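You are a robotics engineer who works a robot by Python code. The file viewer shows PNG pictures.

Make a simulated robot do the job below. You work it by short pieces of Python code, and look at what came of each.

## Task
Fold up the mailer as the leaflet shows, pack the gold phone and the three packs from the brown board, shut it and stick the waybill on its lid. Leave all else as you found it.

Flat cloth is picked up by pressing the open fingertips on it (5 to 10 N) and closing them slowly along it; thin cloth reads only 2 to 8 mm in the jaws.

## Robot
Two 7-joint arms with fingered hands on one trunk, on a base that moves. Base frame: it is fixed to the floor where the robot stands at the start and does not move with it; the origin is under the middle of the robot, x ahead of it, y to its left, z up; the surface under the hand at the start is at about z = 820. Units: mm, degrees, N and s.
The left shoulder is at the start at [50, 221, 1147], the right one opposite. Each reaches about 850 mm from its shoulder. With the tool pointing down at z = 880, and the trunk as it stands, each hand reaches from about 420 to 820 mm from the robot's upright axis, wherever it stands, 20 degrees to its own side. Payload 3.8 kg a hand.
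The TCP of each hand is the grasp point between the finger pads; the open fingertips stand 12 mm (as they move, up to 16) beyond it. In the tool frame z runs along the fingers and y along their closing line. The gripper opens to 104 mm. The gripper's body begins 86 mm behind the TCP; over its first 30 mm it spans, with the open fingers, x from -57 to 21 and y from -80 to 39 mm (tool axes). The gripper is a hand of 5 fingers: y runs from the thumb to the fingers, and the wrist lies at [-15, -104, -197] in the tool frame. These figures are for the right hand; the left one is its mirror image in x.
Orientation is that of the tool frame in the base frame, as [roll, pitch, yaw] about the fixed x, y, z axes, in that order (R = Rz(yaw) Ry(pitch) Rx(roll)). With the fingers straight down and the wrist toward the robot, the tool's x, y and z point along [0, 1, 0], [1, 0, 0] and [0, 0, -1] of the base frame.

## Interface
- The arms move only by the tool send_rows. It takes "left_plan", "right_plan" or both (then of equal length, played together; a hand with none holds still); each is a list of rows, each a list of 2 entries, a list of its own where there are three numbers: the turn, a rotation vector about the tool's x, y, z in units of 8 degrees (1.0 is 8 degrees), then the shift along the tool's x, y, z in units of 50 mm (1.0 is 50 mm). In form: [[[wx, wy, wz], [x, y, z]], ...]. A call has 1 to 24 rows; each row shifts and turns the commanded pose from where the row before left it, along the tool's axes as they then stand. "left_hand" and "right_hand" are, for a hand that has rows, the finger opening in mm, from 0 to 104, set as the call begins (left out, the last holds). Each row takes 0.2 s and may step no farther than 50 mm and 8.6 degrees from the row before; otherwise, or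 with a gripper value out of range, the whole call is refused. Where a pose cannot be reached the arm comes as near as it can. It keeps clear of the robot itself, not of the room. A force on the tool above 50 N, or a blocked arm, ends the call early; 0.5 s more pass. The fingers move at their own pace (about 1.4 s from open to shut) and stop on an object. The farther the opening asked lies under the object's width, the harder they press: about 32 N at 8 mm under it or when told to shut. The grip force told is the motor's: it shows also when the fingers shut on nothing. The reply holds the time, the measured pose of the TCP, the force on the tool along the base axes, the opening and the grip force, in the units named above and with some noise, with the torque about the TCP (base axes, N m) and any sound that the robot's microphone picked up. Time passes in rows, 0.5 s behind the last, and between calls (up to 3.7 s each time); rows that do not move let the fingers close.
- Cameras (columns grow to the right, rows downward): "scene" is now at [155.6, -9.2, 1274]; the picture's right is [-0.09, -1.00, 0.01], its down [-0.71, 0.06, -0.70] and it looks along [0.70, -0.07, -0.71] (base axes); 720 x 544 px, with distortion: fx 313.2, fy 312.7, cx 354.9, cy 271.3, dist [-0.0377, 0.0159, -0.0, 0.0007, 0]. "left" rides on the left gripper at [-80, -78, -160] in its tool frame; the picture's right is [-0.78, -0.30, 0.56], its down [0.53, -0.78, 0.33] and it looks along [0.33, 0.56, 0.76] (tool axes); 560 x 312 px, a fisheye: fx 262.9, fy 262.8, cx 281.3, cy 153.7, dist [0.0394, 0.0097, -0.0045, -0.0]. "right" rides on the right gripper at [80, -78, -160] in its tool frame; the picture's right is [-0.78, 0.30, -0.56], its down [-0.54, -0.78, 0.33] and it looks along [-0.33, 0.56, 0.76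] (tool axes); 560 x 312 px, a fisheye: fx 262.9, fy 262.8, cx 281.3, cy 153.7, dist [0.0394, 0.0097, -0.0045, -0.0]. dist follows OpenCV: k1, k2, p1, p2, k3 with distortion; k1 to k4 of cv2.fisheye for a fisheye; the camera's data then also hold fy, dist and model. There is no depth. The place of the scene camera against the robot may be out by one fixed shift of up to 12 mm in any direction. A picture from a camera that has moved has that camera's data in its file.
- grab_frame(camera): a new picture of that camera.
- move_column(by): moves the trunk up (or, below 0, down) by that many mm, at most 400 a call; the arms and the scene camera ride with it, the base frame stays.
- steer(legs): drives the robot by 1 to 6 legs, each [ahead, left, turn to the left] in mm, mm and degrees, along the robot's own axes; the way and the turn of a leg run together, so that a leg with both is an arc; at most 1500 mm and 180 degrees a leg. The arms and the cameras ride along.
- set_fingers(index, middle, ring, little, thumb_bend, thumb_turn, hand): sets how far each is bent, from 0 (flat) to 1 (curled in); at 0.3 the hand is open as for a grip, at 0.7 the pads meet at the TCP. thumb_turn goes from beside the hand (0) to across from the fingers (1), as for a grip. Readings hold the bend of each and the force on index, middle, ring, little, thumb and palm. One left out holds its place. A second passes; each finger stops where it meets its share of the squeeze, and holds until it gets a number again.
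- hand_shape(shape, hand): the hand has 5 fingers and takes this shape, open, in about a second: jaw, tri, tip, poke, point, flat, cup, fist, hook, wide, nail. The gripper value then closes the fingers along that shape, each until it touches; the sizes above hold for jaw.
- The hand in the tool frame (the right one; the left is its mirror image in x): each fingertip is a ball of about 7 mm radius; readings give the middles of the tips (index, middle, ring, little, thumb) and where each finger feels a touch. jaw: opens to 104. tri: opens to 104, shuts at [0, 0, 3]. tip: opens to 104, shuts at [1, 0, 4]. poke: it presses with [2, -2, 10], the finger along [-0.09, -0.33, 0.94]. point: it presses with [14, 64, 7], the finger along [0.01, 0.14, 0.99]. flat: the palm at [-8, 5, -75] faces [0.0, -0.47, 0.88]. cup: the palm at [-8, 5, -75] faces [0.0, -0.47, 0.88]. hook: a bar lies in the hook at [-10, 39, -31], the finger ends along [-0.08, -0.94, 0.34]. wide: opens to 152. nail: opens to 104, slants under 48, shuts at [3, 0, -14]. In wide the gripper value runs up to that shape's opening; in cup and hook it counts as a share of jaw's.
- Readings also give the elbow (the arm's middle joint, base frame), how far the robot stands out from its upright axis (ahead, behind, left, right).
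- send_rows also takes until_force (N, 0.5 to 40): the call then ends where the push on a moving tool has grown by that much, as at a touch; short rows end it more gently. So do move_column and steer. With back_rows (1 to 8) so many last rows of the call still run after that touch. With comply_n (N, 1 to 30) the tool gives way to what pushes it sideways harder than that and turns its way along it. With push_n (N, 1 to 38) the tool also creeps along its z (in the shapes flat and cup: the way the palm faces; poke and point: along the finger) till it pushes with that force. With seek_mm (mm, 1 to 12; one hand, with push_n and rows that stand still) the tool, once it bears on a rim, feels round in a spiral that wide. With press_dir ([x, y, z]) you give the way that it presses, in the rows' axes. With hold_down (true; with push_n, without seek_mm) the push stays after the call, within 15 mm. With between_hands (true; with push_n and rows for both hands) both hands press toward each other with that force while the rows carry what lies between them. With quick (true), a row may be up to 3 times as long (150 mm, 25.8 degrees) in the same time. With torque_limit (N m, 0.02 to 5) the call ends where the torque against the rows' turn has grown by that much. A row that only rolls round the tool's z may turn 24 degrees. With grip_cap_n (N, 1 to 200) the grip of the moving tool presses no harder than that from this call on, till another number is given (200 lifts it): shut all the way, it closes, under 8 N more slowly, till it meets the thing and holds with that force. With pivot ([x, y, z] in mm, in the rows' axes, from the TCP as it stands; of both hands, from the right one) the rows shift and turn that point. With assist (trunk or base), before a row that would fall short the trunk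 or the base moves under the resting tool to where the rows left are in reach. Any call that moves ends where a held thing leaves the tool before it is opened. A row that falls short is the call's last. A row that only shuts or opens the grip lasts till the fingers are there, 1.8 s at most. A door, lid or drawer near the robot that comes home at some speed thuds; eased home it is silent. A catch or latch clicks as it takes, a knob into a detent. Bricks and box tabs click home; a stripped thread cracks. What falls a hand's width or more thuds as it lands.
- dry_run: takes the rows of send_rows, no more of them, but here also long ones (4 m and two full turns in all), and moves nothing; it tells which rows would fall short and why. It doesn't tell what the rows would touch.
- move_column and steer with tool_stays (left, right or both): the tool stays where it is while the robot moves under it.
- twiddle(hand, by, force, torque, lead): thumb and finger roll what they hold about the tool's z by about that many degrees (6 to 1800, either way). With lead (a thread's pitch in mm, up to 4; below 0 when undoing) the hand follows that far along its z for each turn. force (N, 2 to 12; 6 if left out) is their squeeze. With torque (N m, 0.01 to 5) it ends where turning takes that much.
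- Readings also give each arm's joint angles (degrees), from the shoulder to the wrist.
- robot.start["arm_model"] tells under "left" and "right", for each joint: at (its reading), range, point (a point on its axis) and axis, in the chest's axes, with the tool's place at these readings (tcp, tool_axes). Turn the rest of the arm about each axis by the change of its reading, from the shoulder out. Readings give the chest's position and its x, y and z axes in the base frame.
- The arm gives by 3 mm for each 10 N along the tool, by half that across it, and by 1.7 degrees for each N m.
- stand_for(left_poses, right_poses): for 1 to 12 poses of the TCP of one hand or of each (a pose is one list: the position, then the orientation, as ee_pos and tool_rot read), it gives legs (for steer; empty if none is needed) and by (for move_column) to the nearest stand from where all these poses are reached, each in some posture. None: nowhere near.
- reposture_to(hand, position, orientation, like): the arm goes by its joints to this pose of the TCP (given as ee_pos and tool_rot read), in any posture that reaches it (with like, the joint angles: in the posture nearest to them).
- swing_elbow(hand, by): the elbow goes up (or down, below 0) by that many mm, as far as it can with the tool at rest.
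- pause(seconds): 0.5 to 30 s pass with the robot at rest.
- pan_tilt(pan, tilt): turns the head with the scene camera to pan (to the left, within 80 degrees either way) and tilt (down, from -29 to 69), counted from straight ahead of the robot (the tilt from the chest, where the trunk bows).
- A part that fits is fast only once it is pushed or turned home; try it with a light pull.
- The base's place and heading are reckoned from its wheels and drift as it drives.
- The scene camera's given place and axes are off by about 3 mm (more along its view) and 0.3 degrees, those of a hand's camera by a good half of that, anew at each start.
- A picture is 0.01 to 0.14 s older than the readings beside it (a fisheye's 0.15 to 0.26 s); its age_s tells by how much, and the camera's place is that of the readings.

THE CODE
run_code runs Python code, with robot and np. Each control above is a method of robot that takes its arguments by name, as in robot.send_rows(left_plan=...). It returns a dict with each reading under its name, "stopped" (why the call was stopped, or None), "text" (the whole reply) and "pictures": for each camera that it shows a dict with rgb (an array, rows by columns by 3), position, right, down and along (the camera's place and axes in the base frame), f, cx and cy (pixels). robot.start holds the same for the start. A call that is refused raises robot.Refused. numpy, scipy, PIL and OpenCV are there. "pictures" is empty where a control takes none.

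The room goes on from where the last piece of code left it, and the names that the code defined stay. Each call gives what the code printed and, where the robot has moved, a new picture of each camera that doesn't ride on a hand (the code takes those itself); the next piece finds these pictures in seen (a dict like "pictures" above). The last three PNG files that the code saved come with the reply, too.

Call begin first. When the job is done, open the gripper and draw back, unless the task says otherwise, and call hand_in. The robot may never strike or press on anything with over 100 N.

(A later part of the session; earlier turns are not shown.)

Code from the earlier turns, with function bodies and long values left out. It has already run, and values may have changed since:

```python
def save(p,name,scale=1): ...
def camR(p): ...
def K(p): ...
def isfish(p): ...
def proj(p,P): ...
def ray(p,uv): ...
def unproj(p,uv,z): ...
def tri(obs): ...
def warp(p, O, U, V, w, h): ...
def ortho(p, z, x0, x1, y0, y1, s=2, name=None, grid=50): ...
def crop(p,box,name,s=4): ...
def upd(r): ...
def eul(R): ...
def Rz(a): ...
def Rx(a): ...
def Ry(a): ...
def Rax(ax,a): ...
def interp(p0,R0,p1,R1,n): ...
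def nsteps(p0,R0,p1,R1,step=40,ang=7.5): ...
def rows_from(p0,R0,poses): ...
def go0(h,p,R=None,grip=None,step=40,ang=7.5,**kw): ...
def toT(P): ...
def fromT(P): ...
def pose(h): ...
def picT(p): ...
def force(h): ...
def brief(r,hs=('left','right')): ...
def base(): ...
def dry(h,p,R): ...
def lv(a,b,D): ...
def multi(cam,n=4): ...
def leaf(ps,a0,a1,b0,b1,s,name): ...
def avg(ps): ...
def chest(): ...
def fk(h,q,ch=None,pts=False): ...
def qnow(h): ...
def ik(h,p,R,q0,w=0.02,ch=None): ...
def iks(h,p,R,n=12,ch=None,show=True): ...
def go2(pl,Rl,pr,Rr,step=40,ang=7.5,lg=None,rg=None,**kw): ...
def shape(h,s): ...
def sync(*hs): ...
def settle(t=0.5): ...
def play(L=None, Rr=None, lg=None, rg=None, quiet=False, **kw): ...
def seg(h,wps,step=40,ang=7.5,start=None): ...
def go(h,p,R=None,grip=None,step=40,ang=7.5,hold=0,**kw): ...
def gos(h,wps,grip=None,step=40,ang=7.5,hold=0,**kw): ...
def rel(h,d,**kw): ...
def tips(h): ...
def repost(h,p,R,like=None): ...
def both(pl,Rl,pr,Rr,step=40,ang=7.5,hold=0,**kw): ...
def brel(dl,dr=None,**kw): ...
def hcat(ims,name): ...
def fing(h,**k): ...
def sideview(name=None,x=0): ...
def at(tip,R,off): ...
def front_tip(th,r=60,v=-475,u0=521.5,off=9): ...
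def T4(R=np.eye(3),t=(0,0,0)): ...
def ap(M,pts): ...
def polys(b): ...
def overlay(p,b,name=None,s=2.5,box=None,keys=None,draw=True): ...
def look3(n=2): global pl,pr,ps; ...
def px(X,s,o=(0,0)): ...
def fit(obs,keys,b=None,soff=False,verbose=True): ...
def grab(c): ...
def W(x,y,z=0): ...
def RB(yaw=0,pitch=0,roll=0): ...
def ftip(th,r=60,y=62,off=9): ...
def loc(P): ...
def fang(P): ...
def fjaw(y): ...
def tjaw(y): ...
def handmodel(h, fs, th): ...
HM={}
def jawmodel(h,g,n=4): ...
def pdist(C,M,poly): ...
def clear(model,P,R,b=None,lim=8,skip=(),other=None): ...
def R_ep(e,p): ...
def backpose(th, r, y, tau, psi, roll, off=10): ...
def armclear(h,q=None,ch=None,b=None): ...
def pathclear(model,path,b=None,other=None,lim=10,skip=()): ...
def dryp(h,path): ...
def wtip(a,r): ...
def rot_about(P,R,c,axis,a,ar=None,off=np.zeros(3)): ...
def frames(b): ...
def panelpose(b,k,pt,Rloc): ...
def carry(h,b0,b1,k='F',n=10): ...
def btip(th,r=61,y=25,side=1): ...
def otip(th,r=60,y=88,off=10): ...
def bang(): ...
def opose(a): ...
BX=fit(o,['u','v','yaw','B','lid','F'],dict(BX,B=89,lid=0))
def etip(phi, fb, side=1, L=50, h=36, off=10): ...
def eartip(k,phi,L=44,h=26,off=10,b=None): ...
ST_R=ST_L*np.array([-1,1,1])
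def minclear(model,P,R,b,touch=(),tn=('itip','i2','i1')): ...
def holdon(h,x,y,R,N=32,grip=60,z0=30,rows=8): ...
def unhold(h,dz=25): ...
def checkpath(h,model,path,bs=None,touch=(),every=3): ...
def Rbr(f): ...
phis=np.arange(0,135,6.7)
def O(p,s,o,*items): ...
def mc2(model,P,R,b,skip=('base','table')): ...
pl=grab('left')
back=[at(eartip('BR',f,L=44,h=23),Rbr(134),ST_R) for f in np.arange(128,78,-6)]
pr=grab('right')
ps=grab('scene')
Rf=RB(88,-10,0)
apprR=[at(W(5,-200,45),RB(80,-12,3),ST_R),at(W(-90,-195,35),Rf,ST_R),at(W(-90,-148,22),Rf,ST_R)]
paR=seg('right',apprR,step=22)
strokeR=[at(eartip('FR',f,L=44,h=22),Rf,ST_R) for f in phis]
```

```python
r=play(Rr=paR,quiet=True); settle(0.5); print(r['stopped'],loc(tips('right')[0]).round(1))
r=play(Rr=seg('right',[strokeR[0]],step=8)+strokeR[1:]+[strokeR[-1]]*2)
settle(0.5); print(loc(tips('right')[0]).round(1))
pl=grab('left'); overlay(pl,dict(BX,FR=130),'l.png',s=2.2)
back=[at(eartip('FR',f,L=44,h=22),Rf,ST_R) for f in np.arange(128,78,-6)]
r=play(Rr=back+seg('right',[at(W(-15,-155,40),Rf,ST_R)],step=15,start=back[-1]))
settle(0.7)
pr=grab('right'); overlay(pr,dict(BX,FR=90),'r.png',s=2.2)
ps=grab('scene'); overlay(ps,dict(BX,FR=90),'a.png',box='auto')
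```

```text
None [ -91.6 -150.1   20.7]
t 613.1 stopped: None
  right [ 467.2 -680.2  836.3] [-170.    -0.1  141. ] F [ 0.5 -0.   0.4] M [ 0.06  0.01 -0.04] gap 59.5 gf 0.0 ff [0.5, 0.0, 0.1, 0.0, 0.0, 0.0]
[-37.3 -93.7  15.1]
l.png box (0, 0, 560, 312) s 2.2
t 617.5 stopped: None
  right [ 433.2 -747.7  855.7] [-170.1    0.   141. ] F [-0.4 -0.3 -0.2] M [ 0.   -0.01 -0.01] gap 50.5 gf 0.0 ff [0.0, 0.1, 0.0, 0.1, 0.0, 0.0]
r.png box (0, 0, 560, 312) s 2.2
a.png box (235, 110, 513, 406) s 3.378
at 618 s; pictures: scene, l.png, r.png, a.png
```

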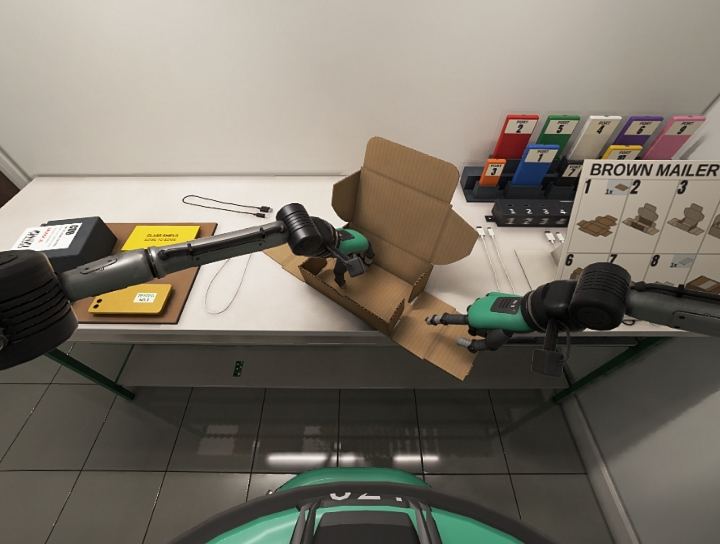

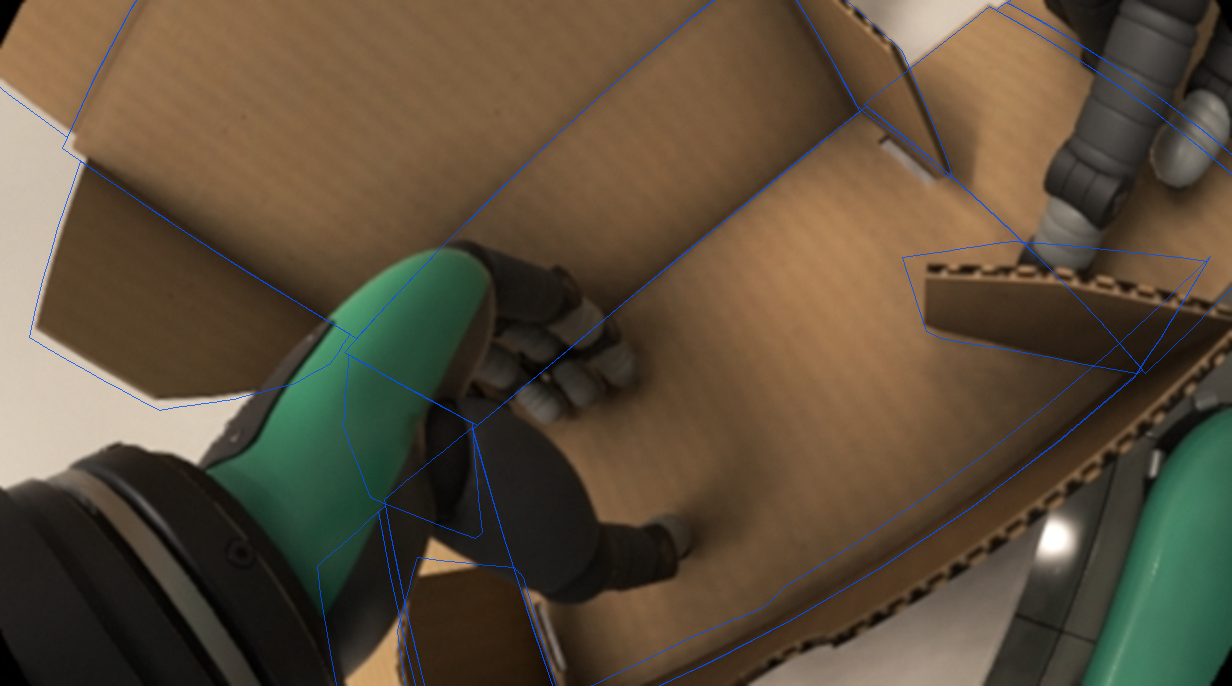

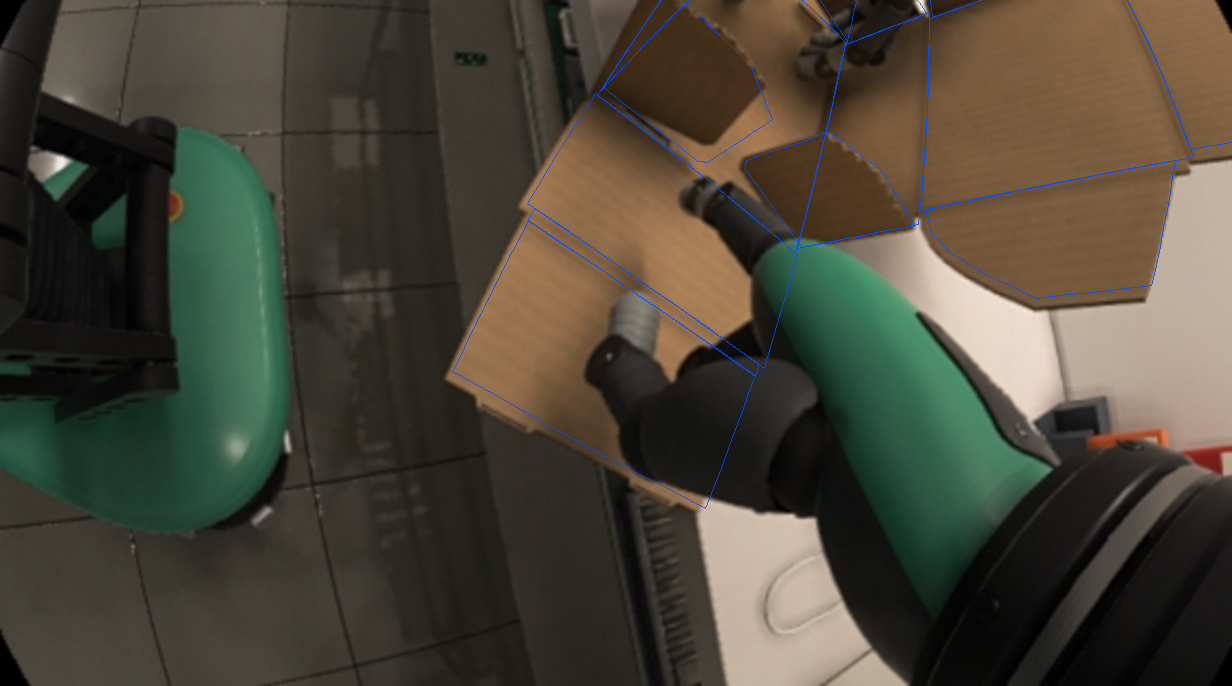

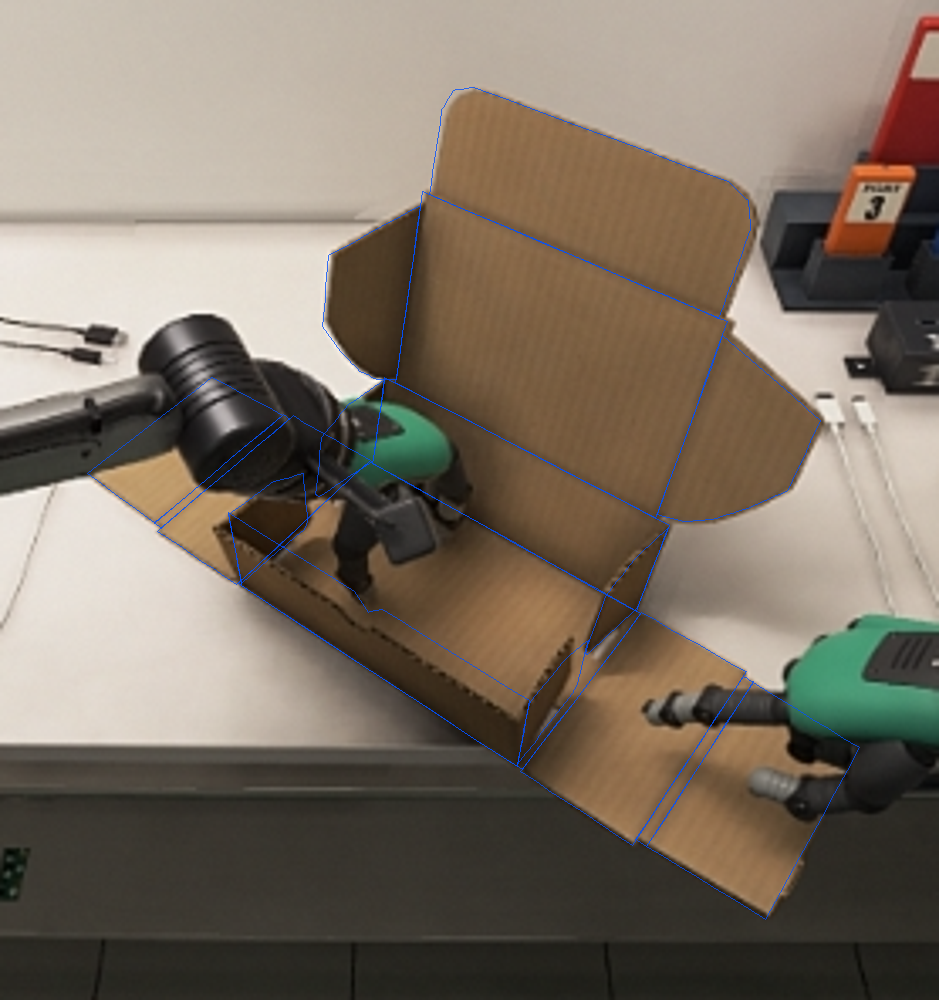

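```python
BX.update(FR=96,F=80)
Rn=RB(70,-10,0)
wp=[at(W(-20,-150,60),Rf,ST_R),at(W(-102,-140,55),Rn,ST_R),at(W(-102,-85,50),Rn,ST_R)]
p1=seg('right',wp,step=22); print(pathclear(HM['right']['flat1'],p1,BX,lim=10,other=(jawmodel('left',50),)+pose('left')),dryp('right',p1))
Rb=RB(92,-2,5)
wpb=[at(W(105,-150,42),Rb,ST_R),at(W(103,-92,42),Rb,ST_R)]
for P,R in wpb: print(clear(HM['right']['flat1'],P,R,BX,lim=40), armclear('right',ik('right',P,R,qnow('right'))[0]))
P,R=at(W(76,-92,42),Rb,ST_R); print(clear(HM['right']['flat1'],P,R,dict(BX,B=90),lim=15))
r=play(Rr=p1,quiet=True)
r=go('right',*at(W(-75,-85,50),Rn,ST_R),step=4,hold=2); print(loc(tips('right')[0]).round(1))
pl=grab('left'); overlay(pl,dict(BX,F=90),'l0.png',s=1.5)
r=go('right',*at(W(-102,-85,50),Rn,ST_R),step=5,hold=2,quiet=True); settle(0.5)
pl=grab('left'); overlay(pl,dict(BX,F=90),'l.png',s=1.5)
```

```text
{} right hand would fall short: row 7 (row 7: joint 4 at its end (1 is at the shoulder); short by 19.0 mm and 3.0 degrees; another posture of the arm reaches the last pose; with assist the robot looks for a place from which the rows are in reach)
{'leaflet': ('palmtip', 30), 'table': ('itip', 31)} {'leaflet': 61, 'table': 170, 'elbow': [224.0, -1020.0, 1165.0]}
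{'table': ('itip', 31), 'B': ('i1', 20), 'lid': ('i1', 23), 'BR': ('i1', 21), 'WR': ('i0', 17)} {'leaflet': 43, 'table': 170, 'elbow': [262.0, -998.0, 1151.0]}
{'B': ('itip', 5), 'BR': ('i1', 6), 'WR': ('i0', 10)}
t 623.7 stopped: None
  right [ 406.6 -634.4  863.3] [-169.6   -0.   123.2] F [0.4 0.4 0.3] M [0.01 0.01 0.05] gap 55.1 gf 0.1 ff [0.1, 0.0, 0.0, 0.1, 0.0, 0.0]
[-73.7 -80.5  51.8]
l0.png box (0, 0, 560, 312) s 1.5
l.png box (0, 0, 560, 312) s 1.5
at 626 s; pictures: scene, l0.png, l.png
```

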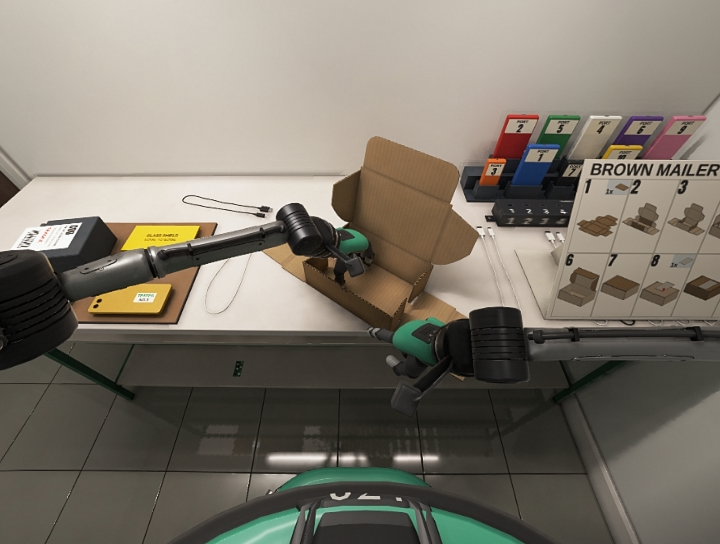

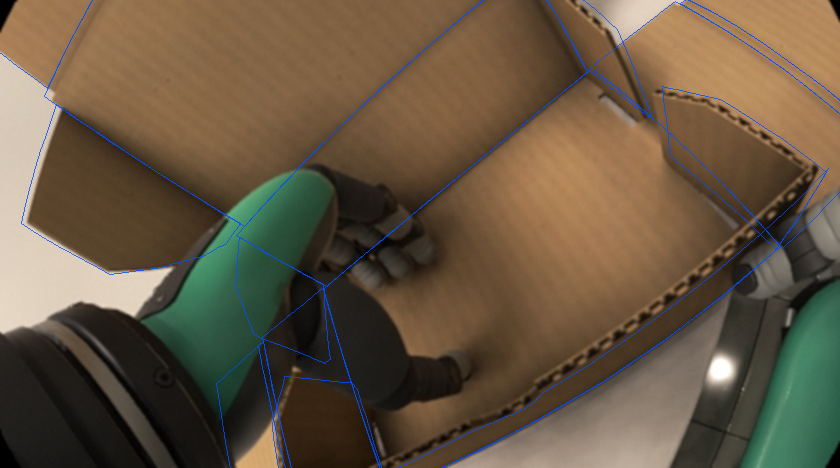

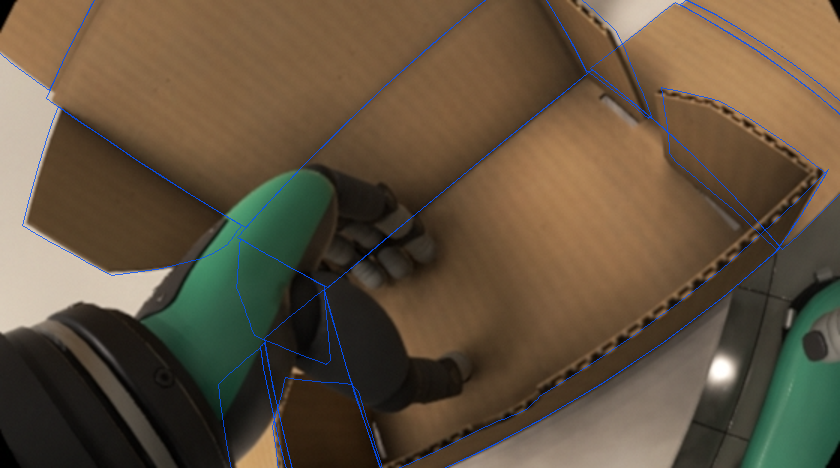

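```python
BX.update(F=90,FR=98,BR=96)
print([l for l in robot.pause(seconds=0.5)['text'].split('\n') if 'trunk' in l or 'stands out' in l or 'robot x' in l], base(), chest()[0] if isinstance(chest(),tuple) else chest())
def sidetip(n,a,s,r=45,x=-15,off=9,b=None):
    b=dict(b or BX); b[n]=a; b[n+'2']=s/2; b[n+'3']=s/2; sg=1 if n=='L' else -1
    return ap(frames(b)[n+'3'],[(x,sg*r,-off)])[0],b
for a,s,pit in((-8,0,12),(0,0,12),(30,10,12),(60,20,5),(90,20,0),(92,60,-10),(92,100,-20),(92,140,-25)):
  for yaw in (90,105):
    tip,b=sidetip('R',a,s,r=48); P,R=at(tip,RB(yaw,pit,0),ST_R)
    q,e,m=ik('right',P,R,qnow('right'))
    if a<0: b=BX
    print(a,s,yaw,loc(tip).round(0),q.round(0).astype(int).tolist(),round(e),round(m),minclear(HM['right']['flat1'],P,R,b,touch=('R3',)),clear(HM['right']['flat1'],P,R,None,lim=30,other=(jawmodel('left',50),)+pose('left')))
```

```text
['trunk travel left (down, up): [-309.0, 147.0]', 'robot x, y, heading: [-83.4, -538.3, -18.8]', 'stands out: [591.0, 386.0, 413.0, 511.0]'] (array([  96.4, -536.1]), 0.2) [  80.57 -534.38 1238.9 ]
-8 0 90 [ -15. -231.  -26.] [19, 82, -72, 109, -4, 11, 51] 0 35 (5, 'R3', 'i0') {}
-8 0 105 [ -15. -231.  -26.] [38, 78, -85, 98, -28, 28, 68] 0 46 (2, 'R3', 'i0') {'table': ('l0', 12)}
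0 0 90 [ -15. -233.   -9.] [12, 85, -63, 112, -9, 11, 56] 0 32 (12, 'R3', 'i0') {}
0 0 105 [ -15. -233.   -9.] [23, 80, -67, 101, -35, 29, 75] 0 43 (10, 'R3', 'i0') {'table': ('l0', 12)}
30 10 90 [ -15. -217.   63.] [53, 94, -96, 124, 137, -11, -84] 0 20 (17, 'R3', 'i0') {}
30 10 105 [ -15. -217.   63.] [-2, 87, -34, 113, 135, -31, -89] 0 29 (14, 'R3', 'i0') {}
60 20 90 [ -15. -162.  113.] [18, 91, -45, 131, 82, -26, -17] 0 13 (29, 'R3', 'i0') {}
60 20 105 [ -15. -162.  113.] [32, 84, -53, 120, 105, -40, -50] 0 24 (26, 'R3', 'i0') {}
90 20 90 [-15. -98. 126.] [44, 75, -61, 128, 71, -46, -2] 0 16 (38, 'R3', 'i0') {}
90 20 105 [-15. -98. 126.] [48, 70, -61, 117, 89, -51, -31] 0 27 (27, 'WR', 'l1') {}
92 60 90 [-15. -63. 107.] [59, 62, -71, 121, 69, -61, 5] 0 23 (40, 'R3', 'i0') {}
92 60 105 [-15. -63. 107.] [67, 60, -77, 112, 83, -60, -19] 0 32 (23, 'WR', 'l1') {}
92 100 90 [-15. -51.  74.] [67, 52, -79, 113, 70, -70, 7] 0 31 (16, 'R2', 'ttip') {}
92 100 105 [-15. -51.  74.] [70, 50, -80, 105, 78, -69, -14] 0 39 (16, 'R3', 'r0') {}
92 140 90 [-15. -62.  41.] [67, 50, -82, 110, 69, -72, 7] 0 34 (6, 'R', 'ttip') {}
92 140 105 [-15. -62.  41.] [68, 48, -82, 103, 74, -72, -13] 0 41 (-5, 'R2', 'l0') {}
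at 626 s; pictures: scene
```

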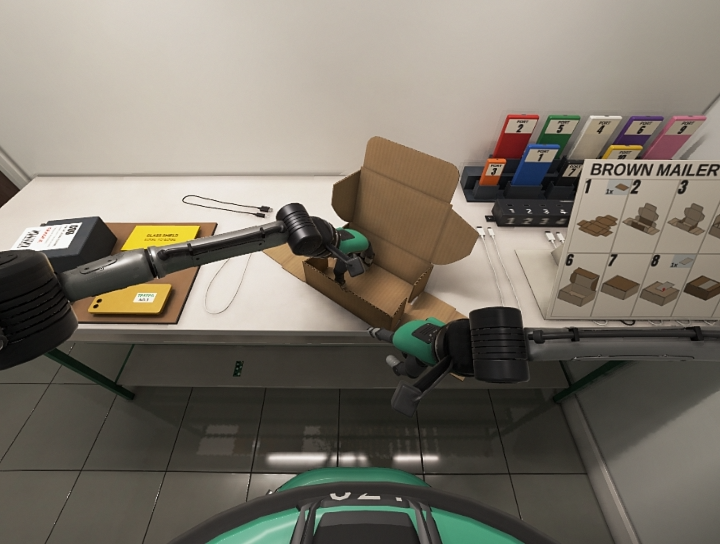

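```python
def safe(h,path,model=None,b=None,lim=8,skip=(),other=None):
    ok=True
    if model is not None:
        c=pathclear(model,path,b or BX,lim=lim,skip=skip,other=other)
        if c: print('CLEAR',c); ok=False
    d=dryp(h,path)
    if 'every row' not in d: print('DRY',d); ok=False
    return ok
LH=(jawmodel('left',50),)+pose('left')
wp=[at(W(-98,-130,55),RB(92,-8),ST_R),at(W(-60,-150,55),RB(92,-8),ST_R),at(W(20,-190,50),RB(85,-8,5),ST_R),at(W(102,-186,42),RB(82,-8,5),ST_R),at(W(103,-140,42),Rb,ST_R),at(W(103,-92,42),Rb,ST_R)]
p1=seg('right',wp,step=25); print(len(p1))
checkpath('right',HM['right']['flat1'],p1,every=3)
if safe('right',p1,HM['right']['flat1'],other=LH):
    r=play(Rr=p1,quiet=True); settle(0.4); print(loc(tips('right')[0]).round(1),armclear('right'))
    r=go('right',*at(W(77,-92,42),Rb,ST_R),step=3,hold=2); print(loc(tips('right')[0]).round(1))
    r=go('right',*at(W(100,-92,42),Rb,ST_R),step=5,hold=2,quiet=True); settle(0.5)
    pl=grab('left'); overlay(pl,dict(BX,B=87),'l.png',s=2)
    ps=grab('scene'); overlay(ps,dict(BX,B=87),'a.png',box='auto')
```

```text
18
0 [-111. -198.   42.] [40, 63, -73, 138, 36, -64, 37] e 0 m 6 leaf 295 box 201 (22, 'FR', 'itip')
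3 [ -64. -239.   43.] [25, 74, -53, 135, 56, -51, 4] e 0 m 9 leaf 238 box 183 (28, 'FR', 'itip')
6 [ -12. -269.   40.] [20, 80, -46, 128, 70, -45, -6] e 0 m 16 leaf 192 box 176 (56, 'R', 'i1')
9 [  40. -289.   35.] [17, 81, -40, 118, 82, -45, -16] e 0 m 26 leaf 151 box 177 (51, 'table', 'r0')
12 [  98. -286.   29.] [19, 73, -36, 106, 84, -51, -24] e 0 m 38 leaf 107 box 170 (11, 'leaflet', 'l1')
15 [ 116. -237.   19.] [25, 60, -35, 95, 88, -57, -41] e 0 m 49 leaf 58 box 139 (9, 'leaflet', 'palmtip')
17 [ 116. -189.   19.] [35, 54, -44, 91, 84, -57, -37] e 0 m 53 leaf 43 box 96 (17, 'WR', 'i0')
Traceback (most recent call last):
  File "code118", line 14, in <module>
    r=play(Rr=p1,quiet=True); settle(0.4); print(loc(tips('right')[0]).round(1),armclear('right'))
                              ~~~~~~^^^^^
  File "code19", line 5, in settle
    def settle(t=0.5): return upd(robot.pause(seconds=t))
                                  ~~~~~~~~~~~^^^^^^^^^^^
Refused: 0.4 is not a number from 0.5 to 30
at 630 s; pictures: scene
```

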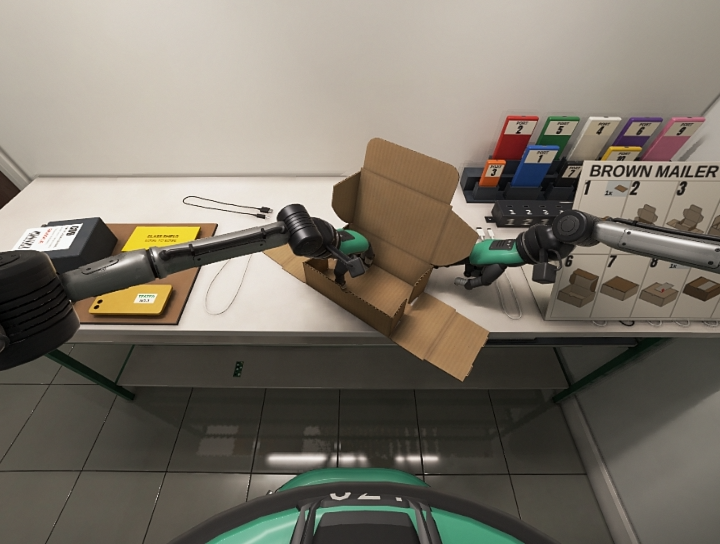

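```python
settle(0.5); print(loc(tips('right')[0]).round(1),armclear('right'))
c=clear(*LH,dict(BX,B=89),lim=15,skip=('base','table')); print(c)
if all(v[-1]>2 for v in c.values()):
    r=go('right',*at(W(77,-92,42),Rb,ST_R),step=3,hold=2); print(loc(tips('right')[0]).round(1))
    r=go('right',*at(W(100,-92,42),Rb,ST_R),step=5,hold=2,quiet=True); settle(0.5)
    pl=grab('left'); overlay(pl,dict(BX,B=87),'l.png',s=2)
    ps=grab('scene'); overlay(ps,dict(BX,B=87),'a.png',box='auto')
```

```text
[105.2 -95.   39.5] {'leaflet': 41, 'table': 171, 'elbow': [280.0, -996.0, 1186.0]}
{'B': ('l0', 4), 'lid': ('l0', 10)}
t 633.6 stopped: None
  right [ 552.4 -753.7  841. ] [-177.5   -5.1  144.6] F [ 0.3 -0.9 -0.8] M [-0.02  0.02 -0.03] gap 50.4 gf 0.2 ff [0.1, 0.1, 0.0, 0.0, 0.0, 0.0]
[ 77.7 -93.4  38.9]
l.png box (0, 0, 560, 312) s 2
a.png box (235, 118, 513, 407) s 3.46
at 636 s; pictures: scene, l.png, a.png
```

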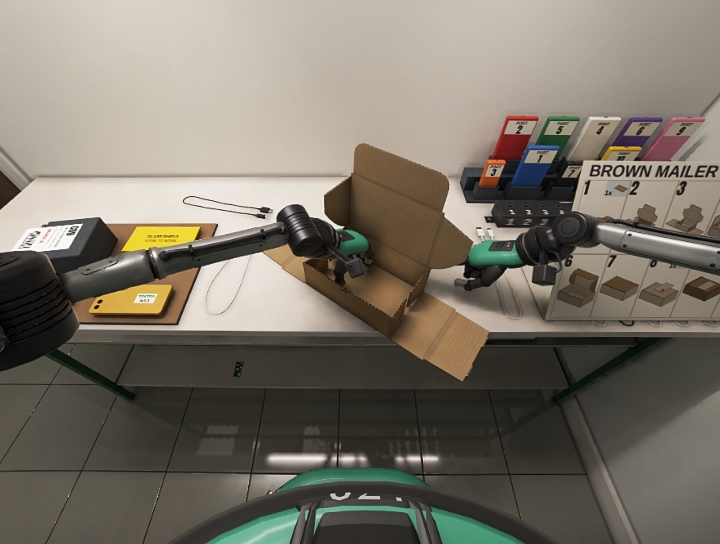

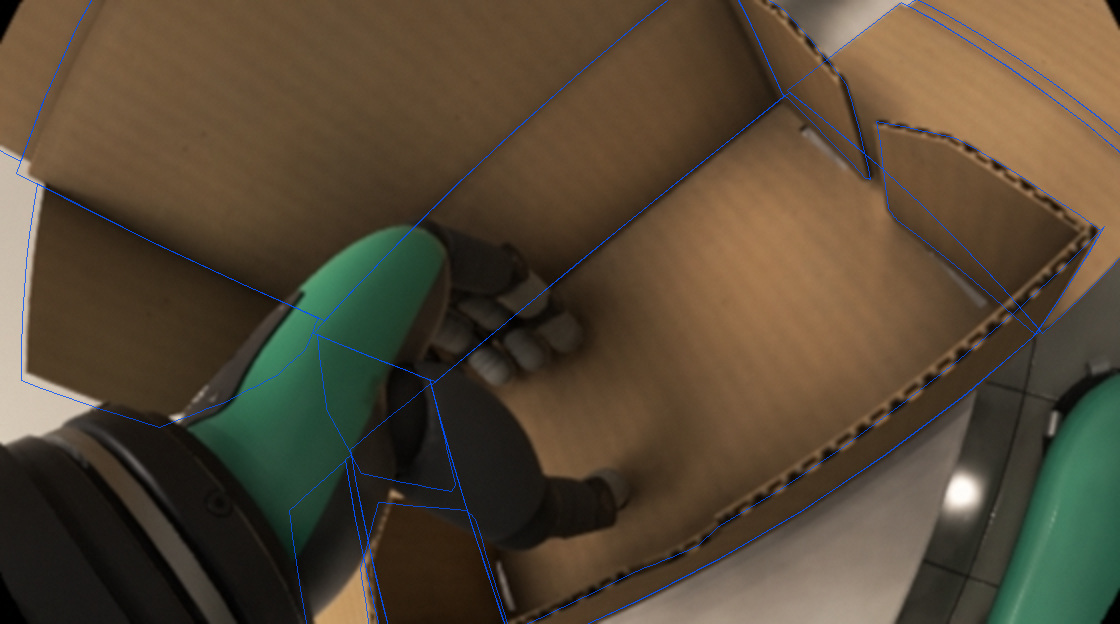

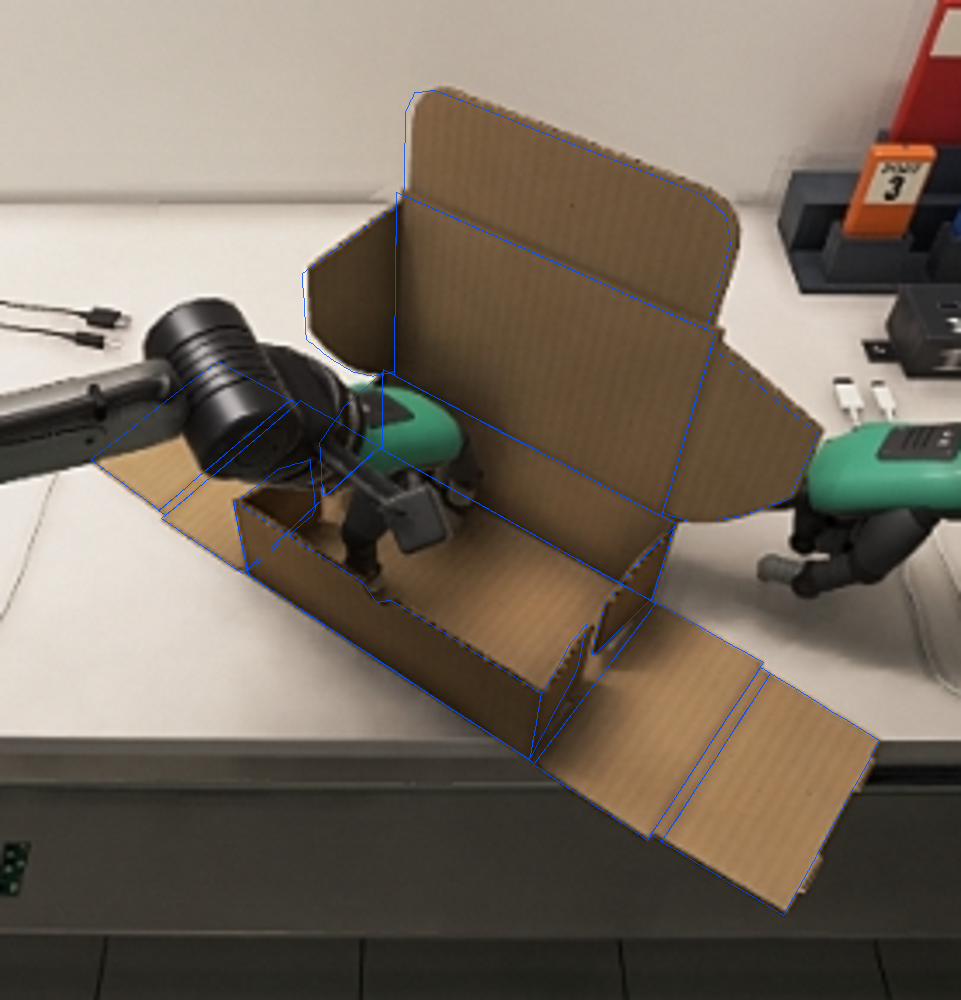

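```python
BX.update(B=86.5,lid=0)
Rs=RB(94,-8,0)
wp=[at(W(102,-140,42),Rb,ST_R),at(W(100,-186,45),RB(82,-8,5),ST_R),at(W(20,-225,50),RB(88,-8,0),ST_R),at(W(-20,-280,25),Rs,ST_R),at(W(-20,-278,-36),Rs,ST_R),at(W(-20,-232,-36),Rs,ST_R)]
p1=seg('right',wp,step=25); print(len(p1))
checkpath('right',HM['right']['flat1'],p1,every=3)
ok=safe('right',p1,HM['right']['flat1'],other=LH); print(ok)
sched=[(a,20*min(1,max(a,0)/60)) for a in np.linspace(-10,90,17)]+[(92,s) for s in np.linspace(30,140,12)]
def Rside(a,s): return RB(94,-8-17*max(0,s-20)/120,0)
st=[];bs=[]
for a,s in sched:
    tip,b=sidetip('R',a,s,r=47,x=-15); st.append(at(tip,Rside(a,s),ST_R)); bs.append(b)
checkpath('right',HM['right']['flat1'],st,bs,('R3',),every=3)
print(pathclear(HM['right']['flat1'],st,None,other=LH,lim=15), [clear(*LH,b,lim=15,skip=('base','table','B','lid')) for b in bs[16::3]])
```

```text
17
0 [ 114. -213.   19.] [54, 65, -73, 93, 99, -45, -39] e 0 m 51 leaf 50 box 124 (17, 'leaflet', 'wrist0')
3 [ 102. -270.   28.] [22, 69, -37, 103, 86, -53, -29] e 0 m 41 leaf 93 box 163 (19, 'leaflet', 'ltip')
6 [  62. -305.   35.] [15, 83, -39, 116, 85, -43, -22] e 0 m 28 leaf 148 box 188 (39, 'leaflet', 'l1')
9 [  18. -343.   30.] [18, 95, -52, 126, 85, -30, -25] e 0 m 18 leaf 195 box 224 (46, 'R3', 'i1')
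12 [  -1. -378.   -7.] [15, 97, -58, 124, 90, -22, -38] e 0 m 20 leaf 205 box 235 (33, 'R3', 'i1')
15 [  -1. -353.  -48.] [10, 86, -54, 118, 78, -26, -31] e 0 m 26 leaf 172 box 189 (14, 'R3', 'i1')
16 [  -1. -330.  -48.] [11, 82, -52, 117, 73, -30, -27] e 0 m 27 leaf 162 box 173 (-4, 'R3', 'i0')
CLEAR {'R3': (16, 'i0', -4)}
False
0 [   4. -327.  -42.] [22, 82, -62, 117, 75, -30, -26] e 0 m 27 leaf 159 box 195 (19, 'R3', 'i0')
3 [   4. -330.    1.] [14, 89, -50, 123, 79, -32, -26] e 0 m 21 leaf 182 box 191 (12, 'R3', 'i0')
6 [   4. -317.   45.] [18, 92, -47, 128, 82, -36, -23] e 0 m 16 leaf 198 box 190 (10, 'R3', 'i0')
9 [   4. -289.   82.] [20, 89, -41, 130, 82, -45, -18] e 0 m 14 leaf 205 box 194 (16, 'R3', 'i0')
12 [   4. -251.  105.] [34, 80, -48, 129, 79, -54, -12] e 0 m 15 leaf 205 box 177 (25, 'R3', 'i0')
15 [   4. -211.  113.] [48, 72, -59, 126, 76, -59, -7] e 0 m 18 leaf 203 box 156 (27, 'WR', 'l0')
18 [   4. -177.  111.] [58, 64, -68, 121, 74, -63, -3] e 0 m 23 leaf 205 box 128 (21, 'WR', 'l1')
21 [   4. -158.  100.] [64, 57, -74, 116, 72, -67, 0] e 0 m 28 leaf 208 box 97 (20, 'WR', 'l1')
24 [   4. -151.   82.] [66, 52, -78, 111, 71, -69, 1] e 0 m 33 leaf 207 box 73 (17, 'R3', 'ttip')
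27 [   4. -156.   64.] [67, 50, -81, 109, 70, -71, 2] e 0 m 35 leaf 205 box 59 (4, 'R', 'ttip')
28 [   4. -160.   59.] [67, 50, -82, 108, 70, -72, 2] e 0 m 36 leaf 204 box 57 (5, 'R', 'l0')
{} [{}, {}, {}, {}, {}]
at 636 s; pictures: scene
```

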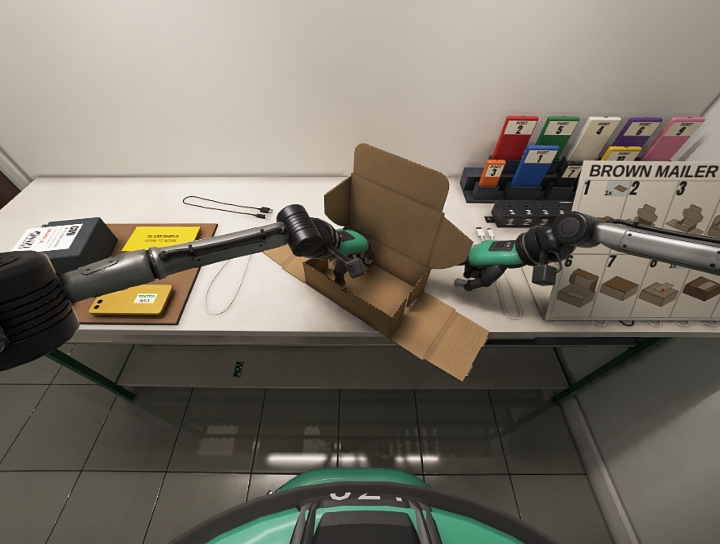

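```python
Rs=RB(94,0,0)
wp=[at(W(102,-140,42),Rb,ST_R),at(W(100,-186,45),RB(82,-8,5),ST_R),at(W(20,-225,50),RB(88,-8,0),ST_R),at(W(-20,-280,25),RB(94,-6,0),ST_R),at(W(-20,-278,-42),Rs,ST_R),at(W(-20,-230,-42),Rs,ST_R)]
p1=seg('right',wp,step=25)
print(pathclear(HM['right']['flat1'],p1,BX,lim=15))
if safe('right',p1,HM['right']['flat1'],other=LH,lim=2):
    r=play(Rr=p1); settle(0.5); print(loc(tips('right')[0]).round(1),qnow('right'))
    pr=grab('right'); overlay(pr,BX,'r.png',s=2)
```

```text
{'R3': (17, 'i0', 4)}
t 639.8 stopped: None
  right [ 397.3 -808.8  754.8] [-179.8   -0.1  147. ] F [-0.4  1.  -0.2] M [-0.   -0.02  0.01] gap 51.0 gf 0.0 ff [0.1, 0.0, 0.1, 0.0, 0.0, 0.0]
[ -17.5 -231.5  -44.5] [  69.7   81.8 -119.   112.4  100.9  -11.5  -50.6]
r.png box (0, 0, 560, 312) s 2
at 640 s; pictures: scene, r.png
```

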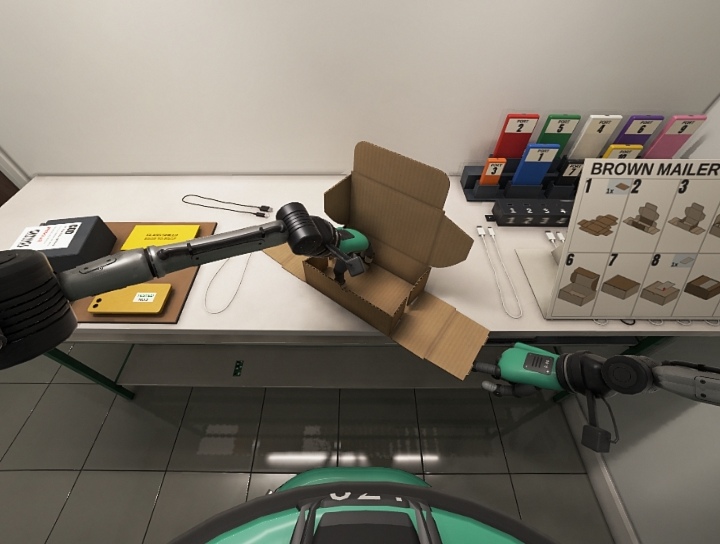

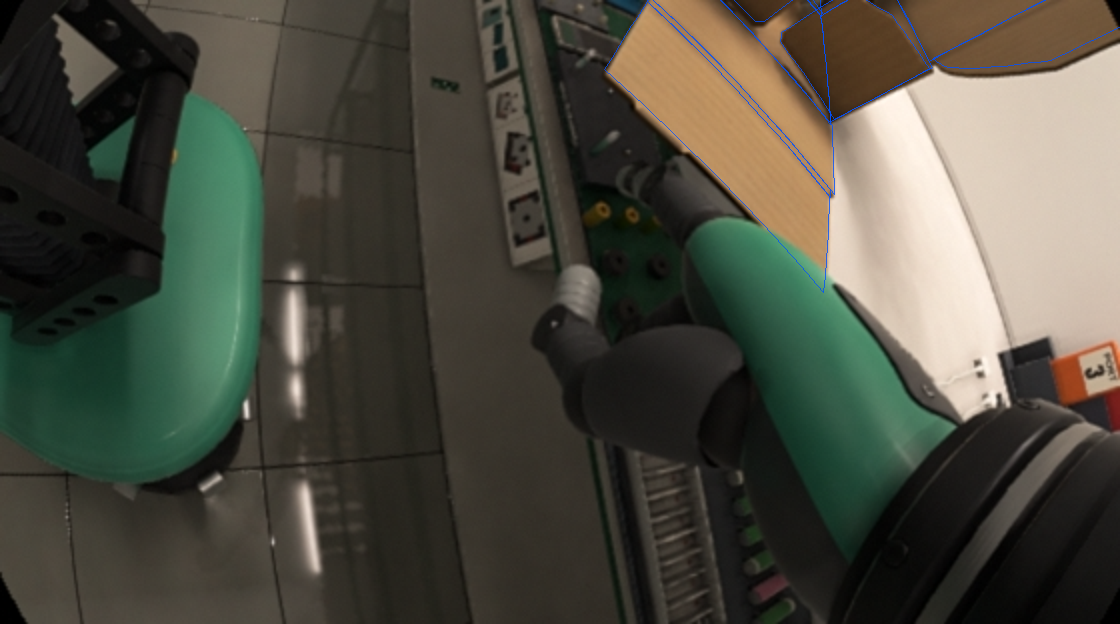

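```python
def Rside(a,s): return RB(94,-8*np.clip(a/40,0,1)-17*max(0,s-20)/120,0)
def sidepath(sched,r=45,x=-17):
    return [at(sidetip('R',a,s,r=r,x=x)[0],Rside(a,s),ST_R) for a,s in sched]
st=sidepath([(a,20*min(1,max(a,0)/60)) for a in np.linspace(-12,50,14)])
if safe('right',st):
    r=play(Rr=st+[st[-1]]); settle(0.5); print(loc(tips('right')[0]).round(1),qnow('right'),force('left'))
    b=sidetip('R',50,17)[1]
    pr=grab('right'); overlay(pr,b,'r.png',s=2)
    ps=grab('scene'); overlay(ps,b,'a.png',box='auto')
```

```text
t 643.7 stopped: None
  right [ 424.6 -774.2  908.1] [-171.6   -0.1  147. ] F [-1.3 -1.2 -0.9] M [-0.06 -0.    0.03] gap 53.2 gf 0.4 ff [1.0, 0.1, 0.1, 0.1, 0.0, 0.0]
[ -21.  -179.3  104.1] [  81.9   88.5 -101.7  130.9   82.4  -45.2  -16.2] [ 0.76 -0.37 29.4 ]
r.png box (0, 0, 560, 312) s 2
a.png box (235, 115, 499, 362) s 4.049
at 645 s; pictures: scene, r.png, a.png
```

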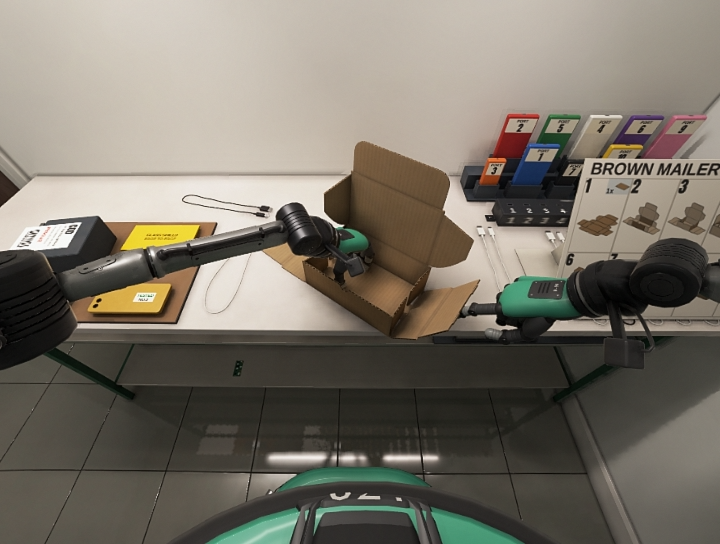

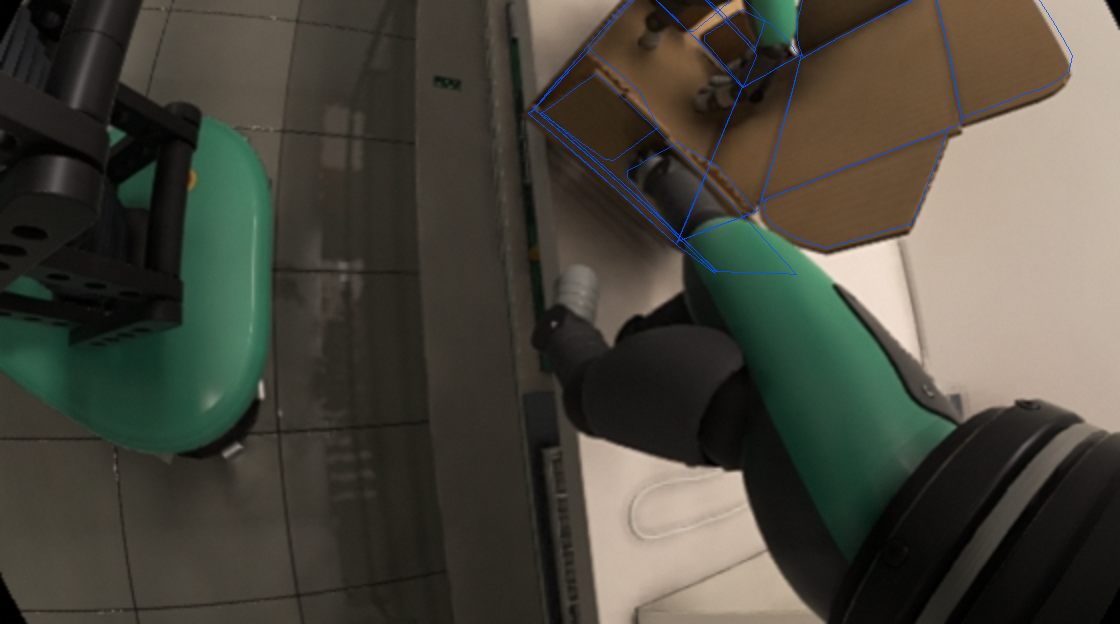

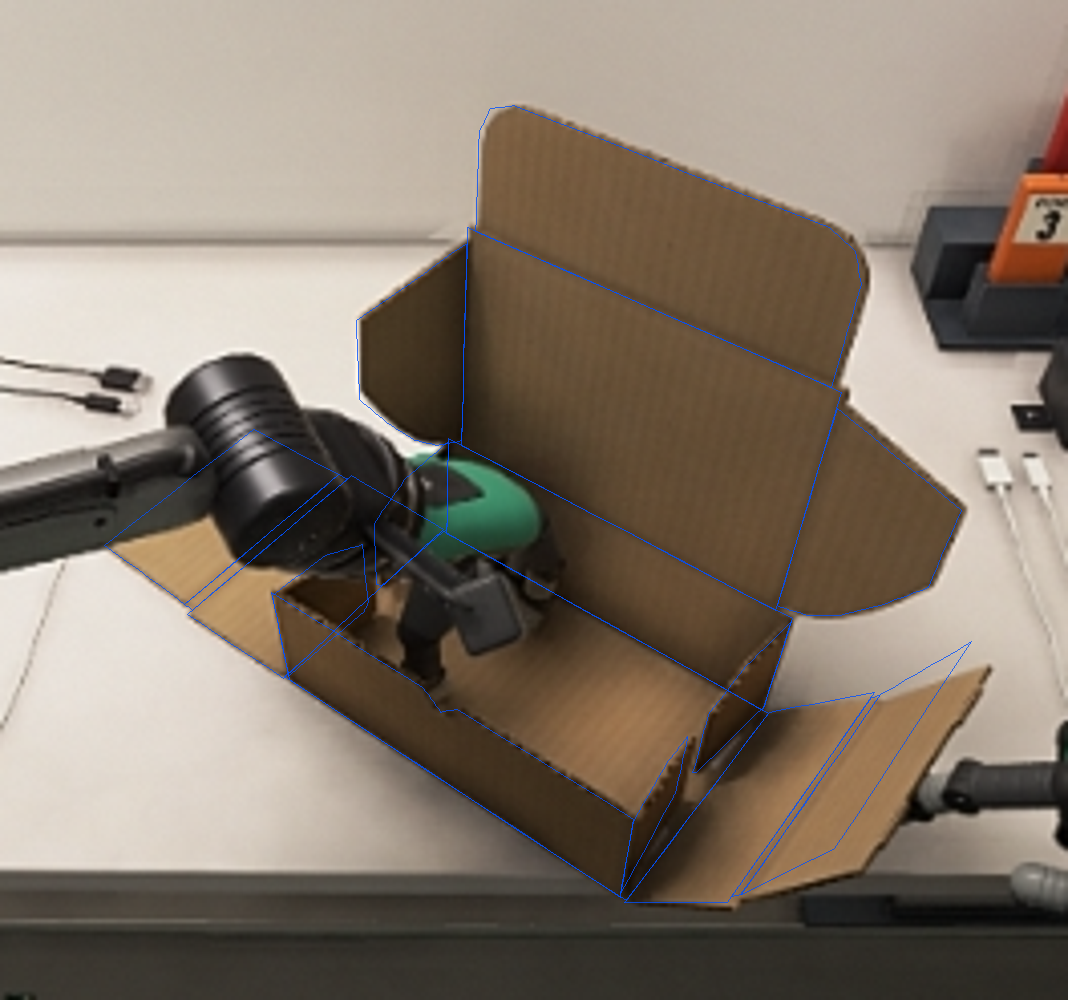

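```python
st=sidepath([(a,12) for a in np.linspace(55,90,8)]+[(91,s) for s in (22,32,42,52)],r=43)
if safe('right',st):
    r=play(Rr=st+[st[-1]]); settle(0.5); print(loc(tips('right')[0]).round(1),qnow('right'),force('left'))
    b=sidetip('R',91,52)[1]
    pl=grab('left'); overlay(pl,b,'l.png',s=2)
    ps=grab('scene'); overlay(ps,b,'a.png',box='auto')
```

```text
t 648.1 stopped: None
  right [ 491.7 -688.3  929. ] [-167.7   -0.3  147.1] F [-1.  -1.1  2.1] M [ 0.18 -0.04  0.09] gap 46.3 gf 1.3 ff [2.4, 0.0, 0.1, 0.1, 0.0, 0.0]
[ -5.2 -78.7 110.2] [  87.9   63.  -101.4  119.3   79.9  -52.9    0.9] [ 2.22 -0.29 30.2 ]
l.png box (0, 0, 560, 312) s 2
a.png box (236, 120, 495, 364) s 4.098
at 649 s; pictures: scene, l.png, a.png
```

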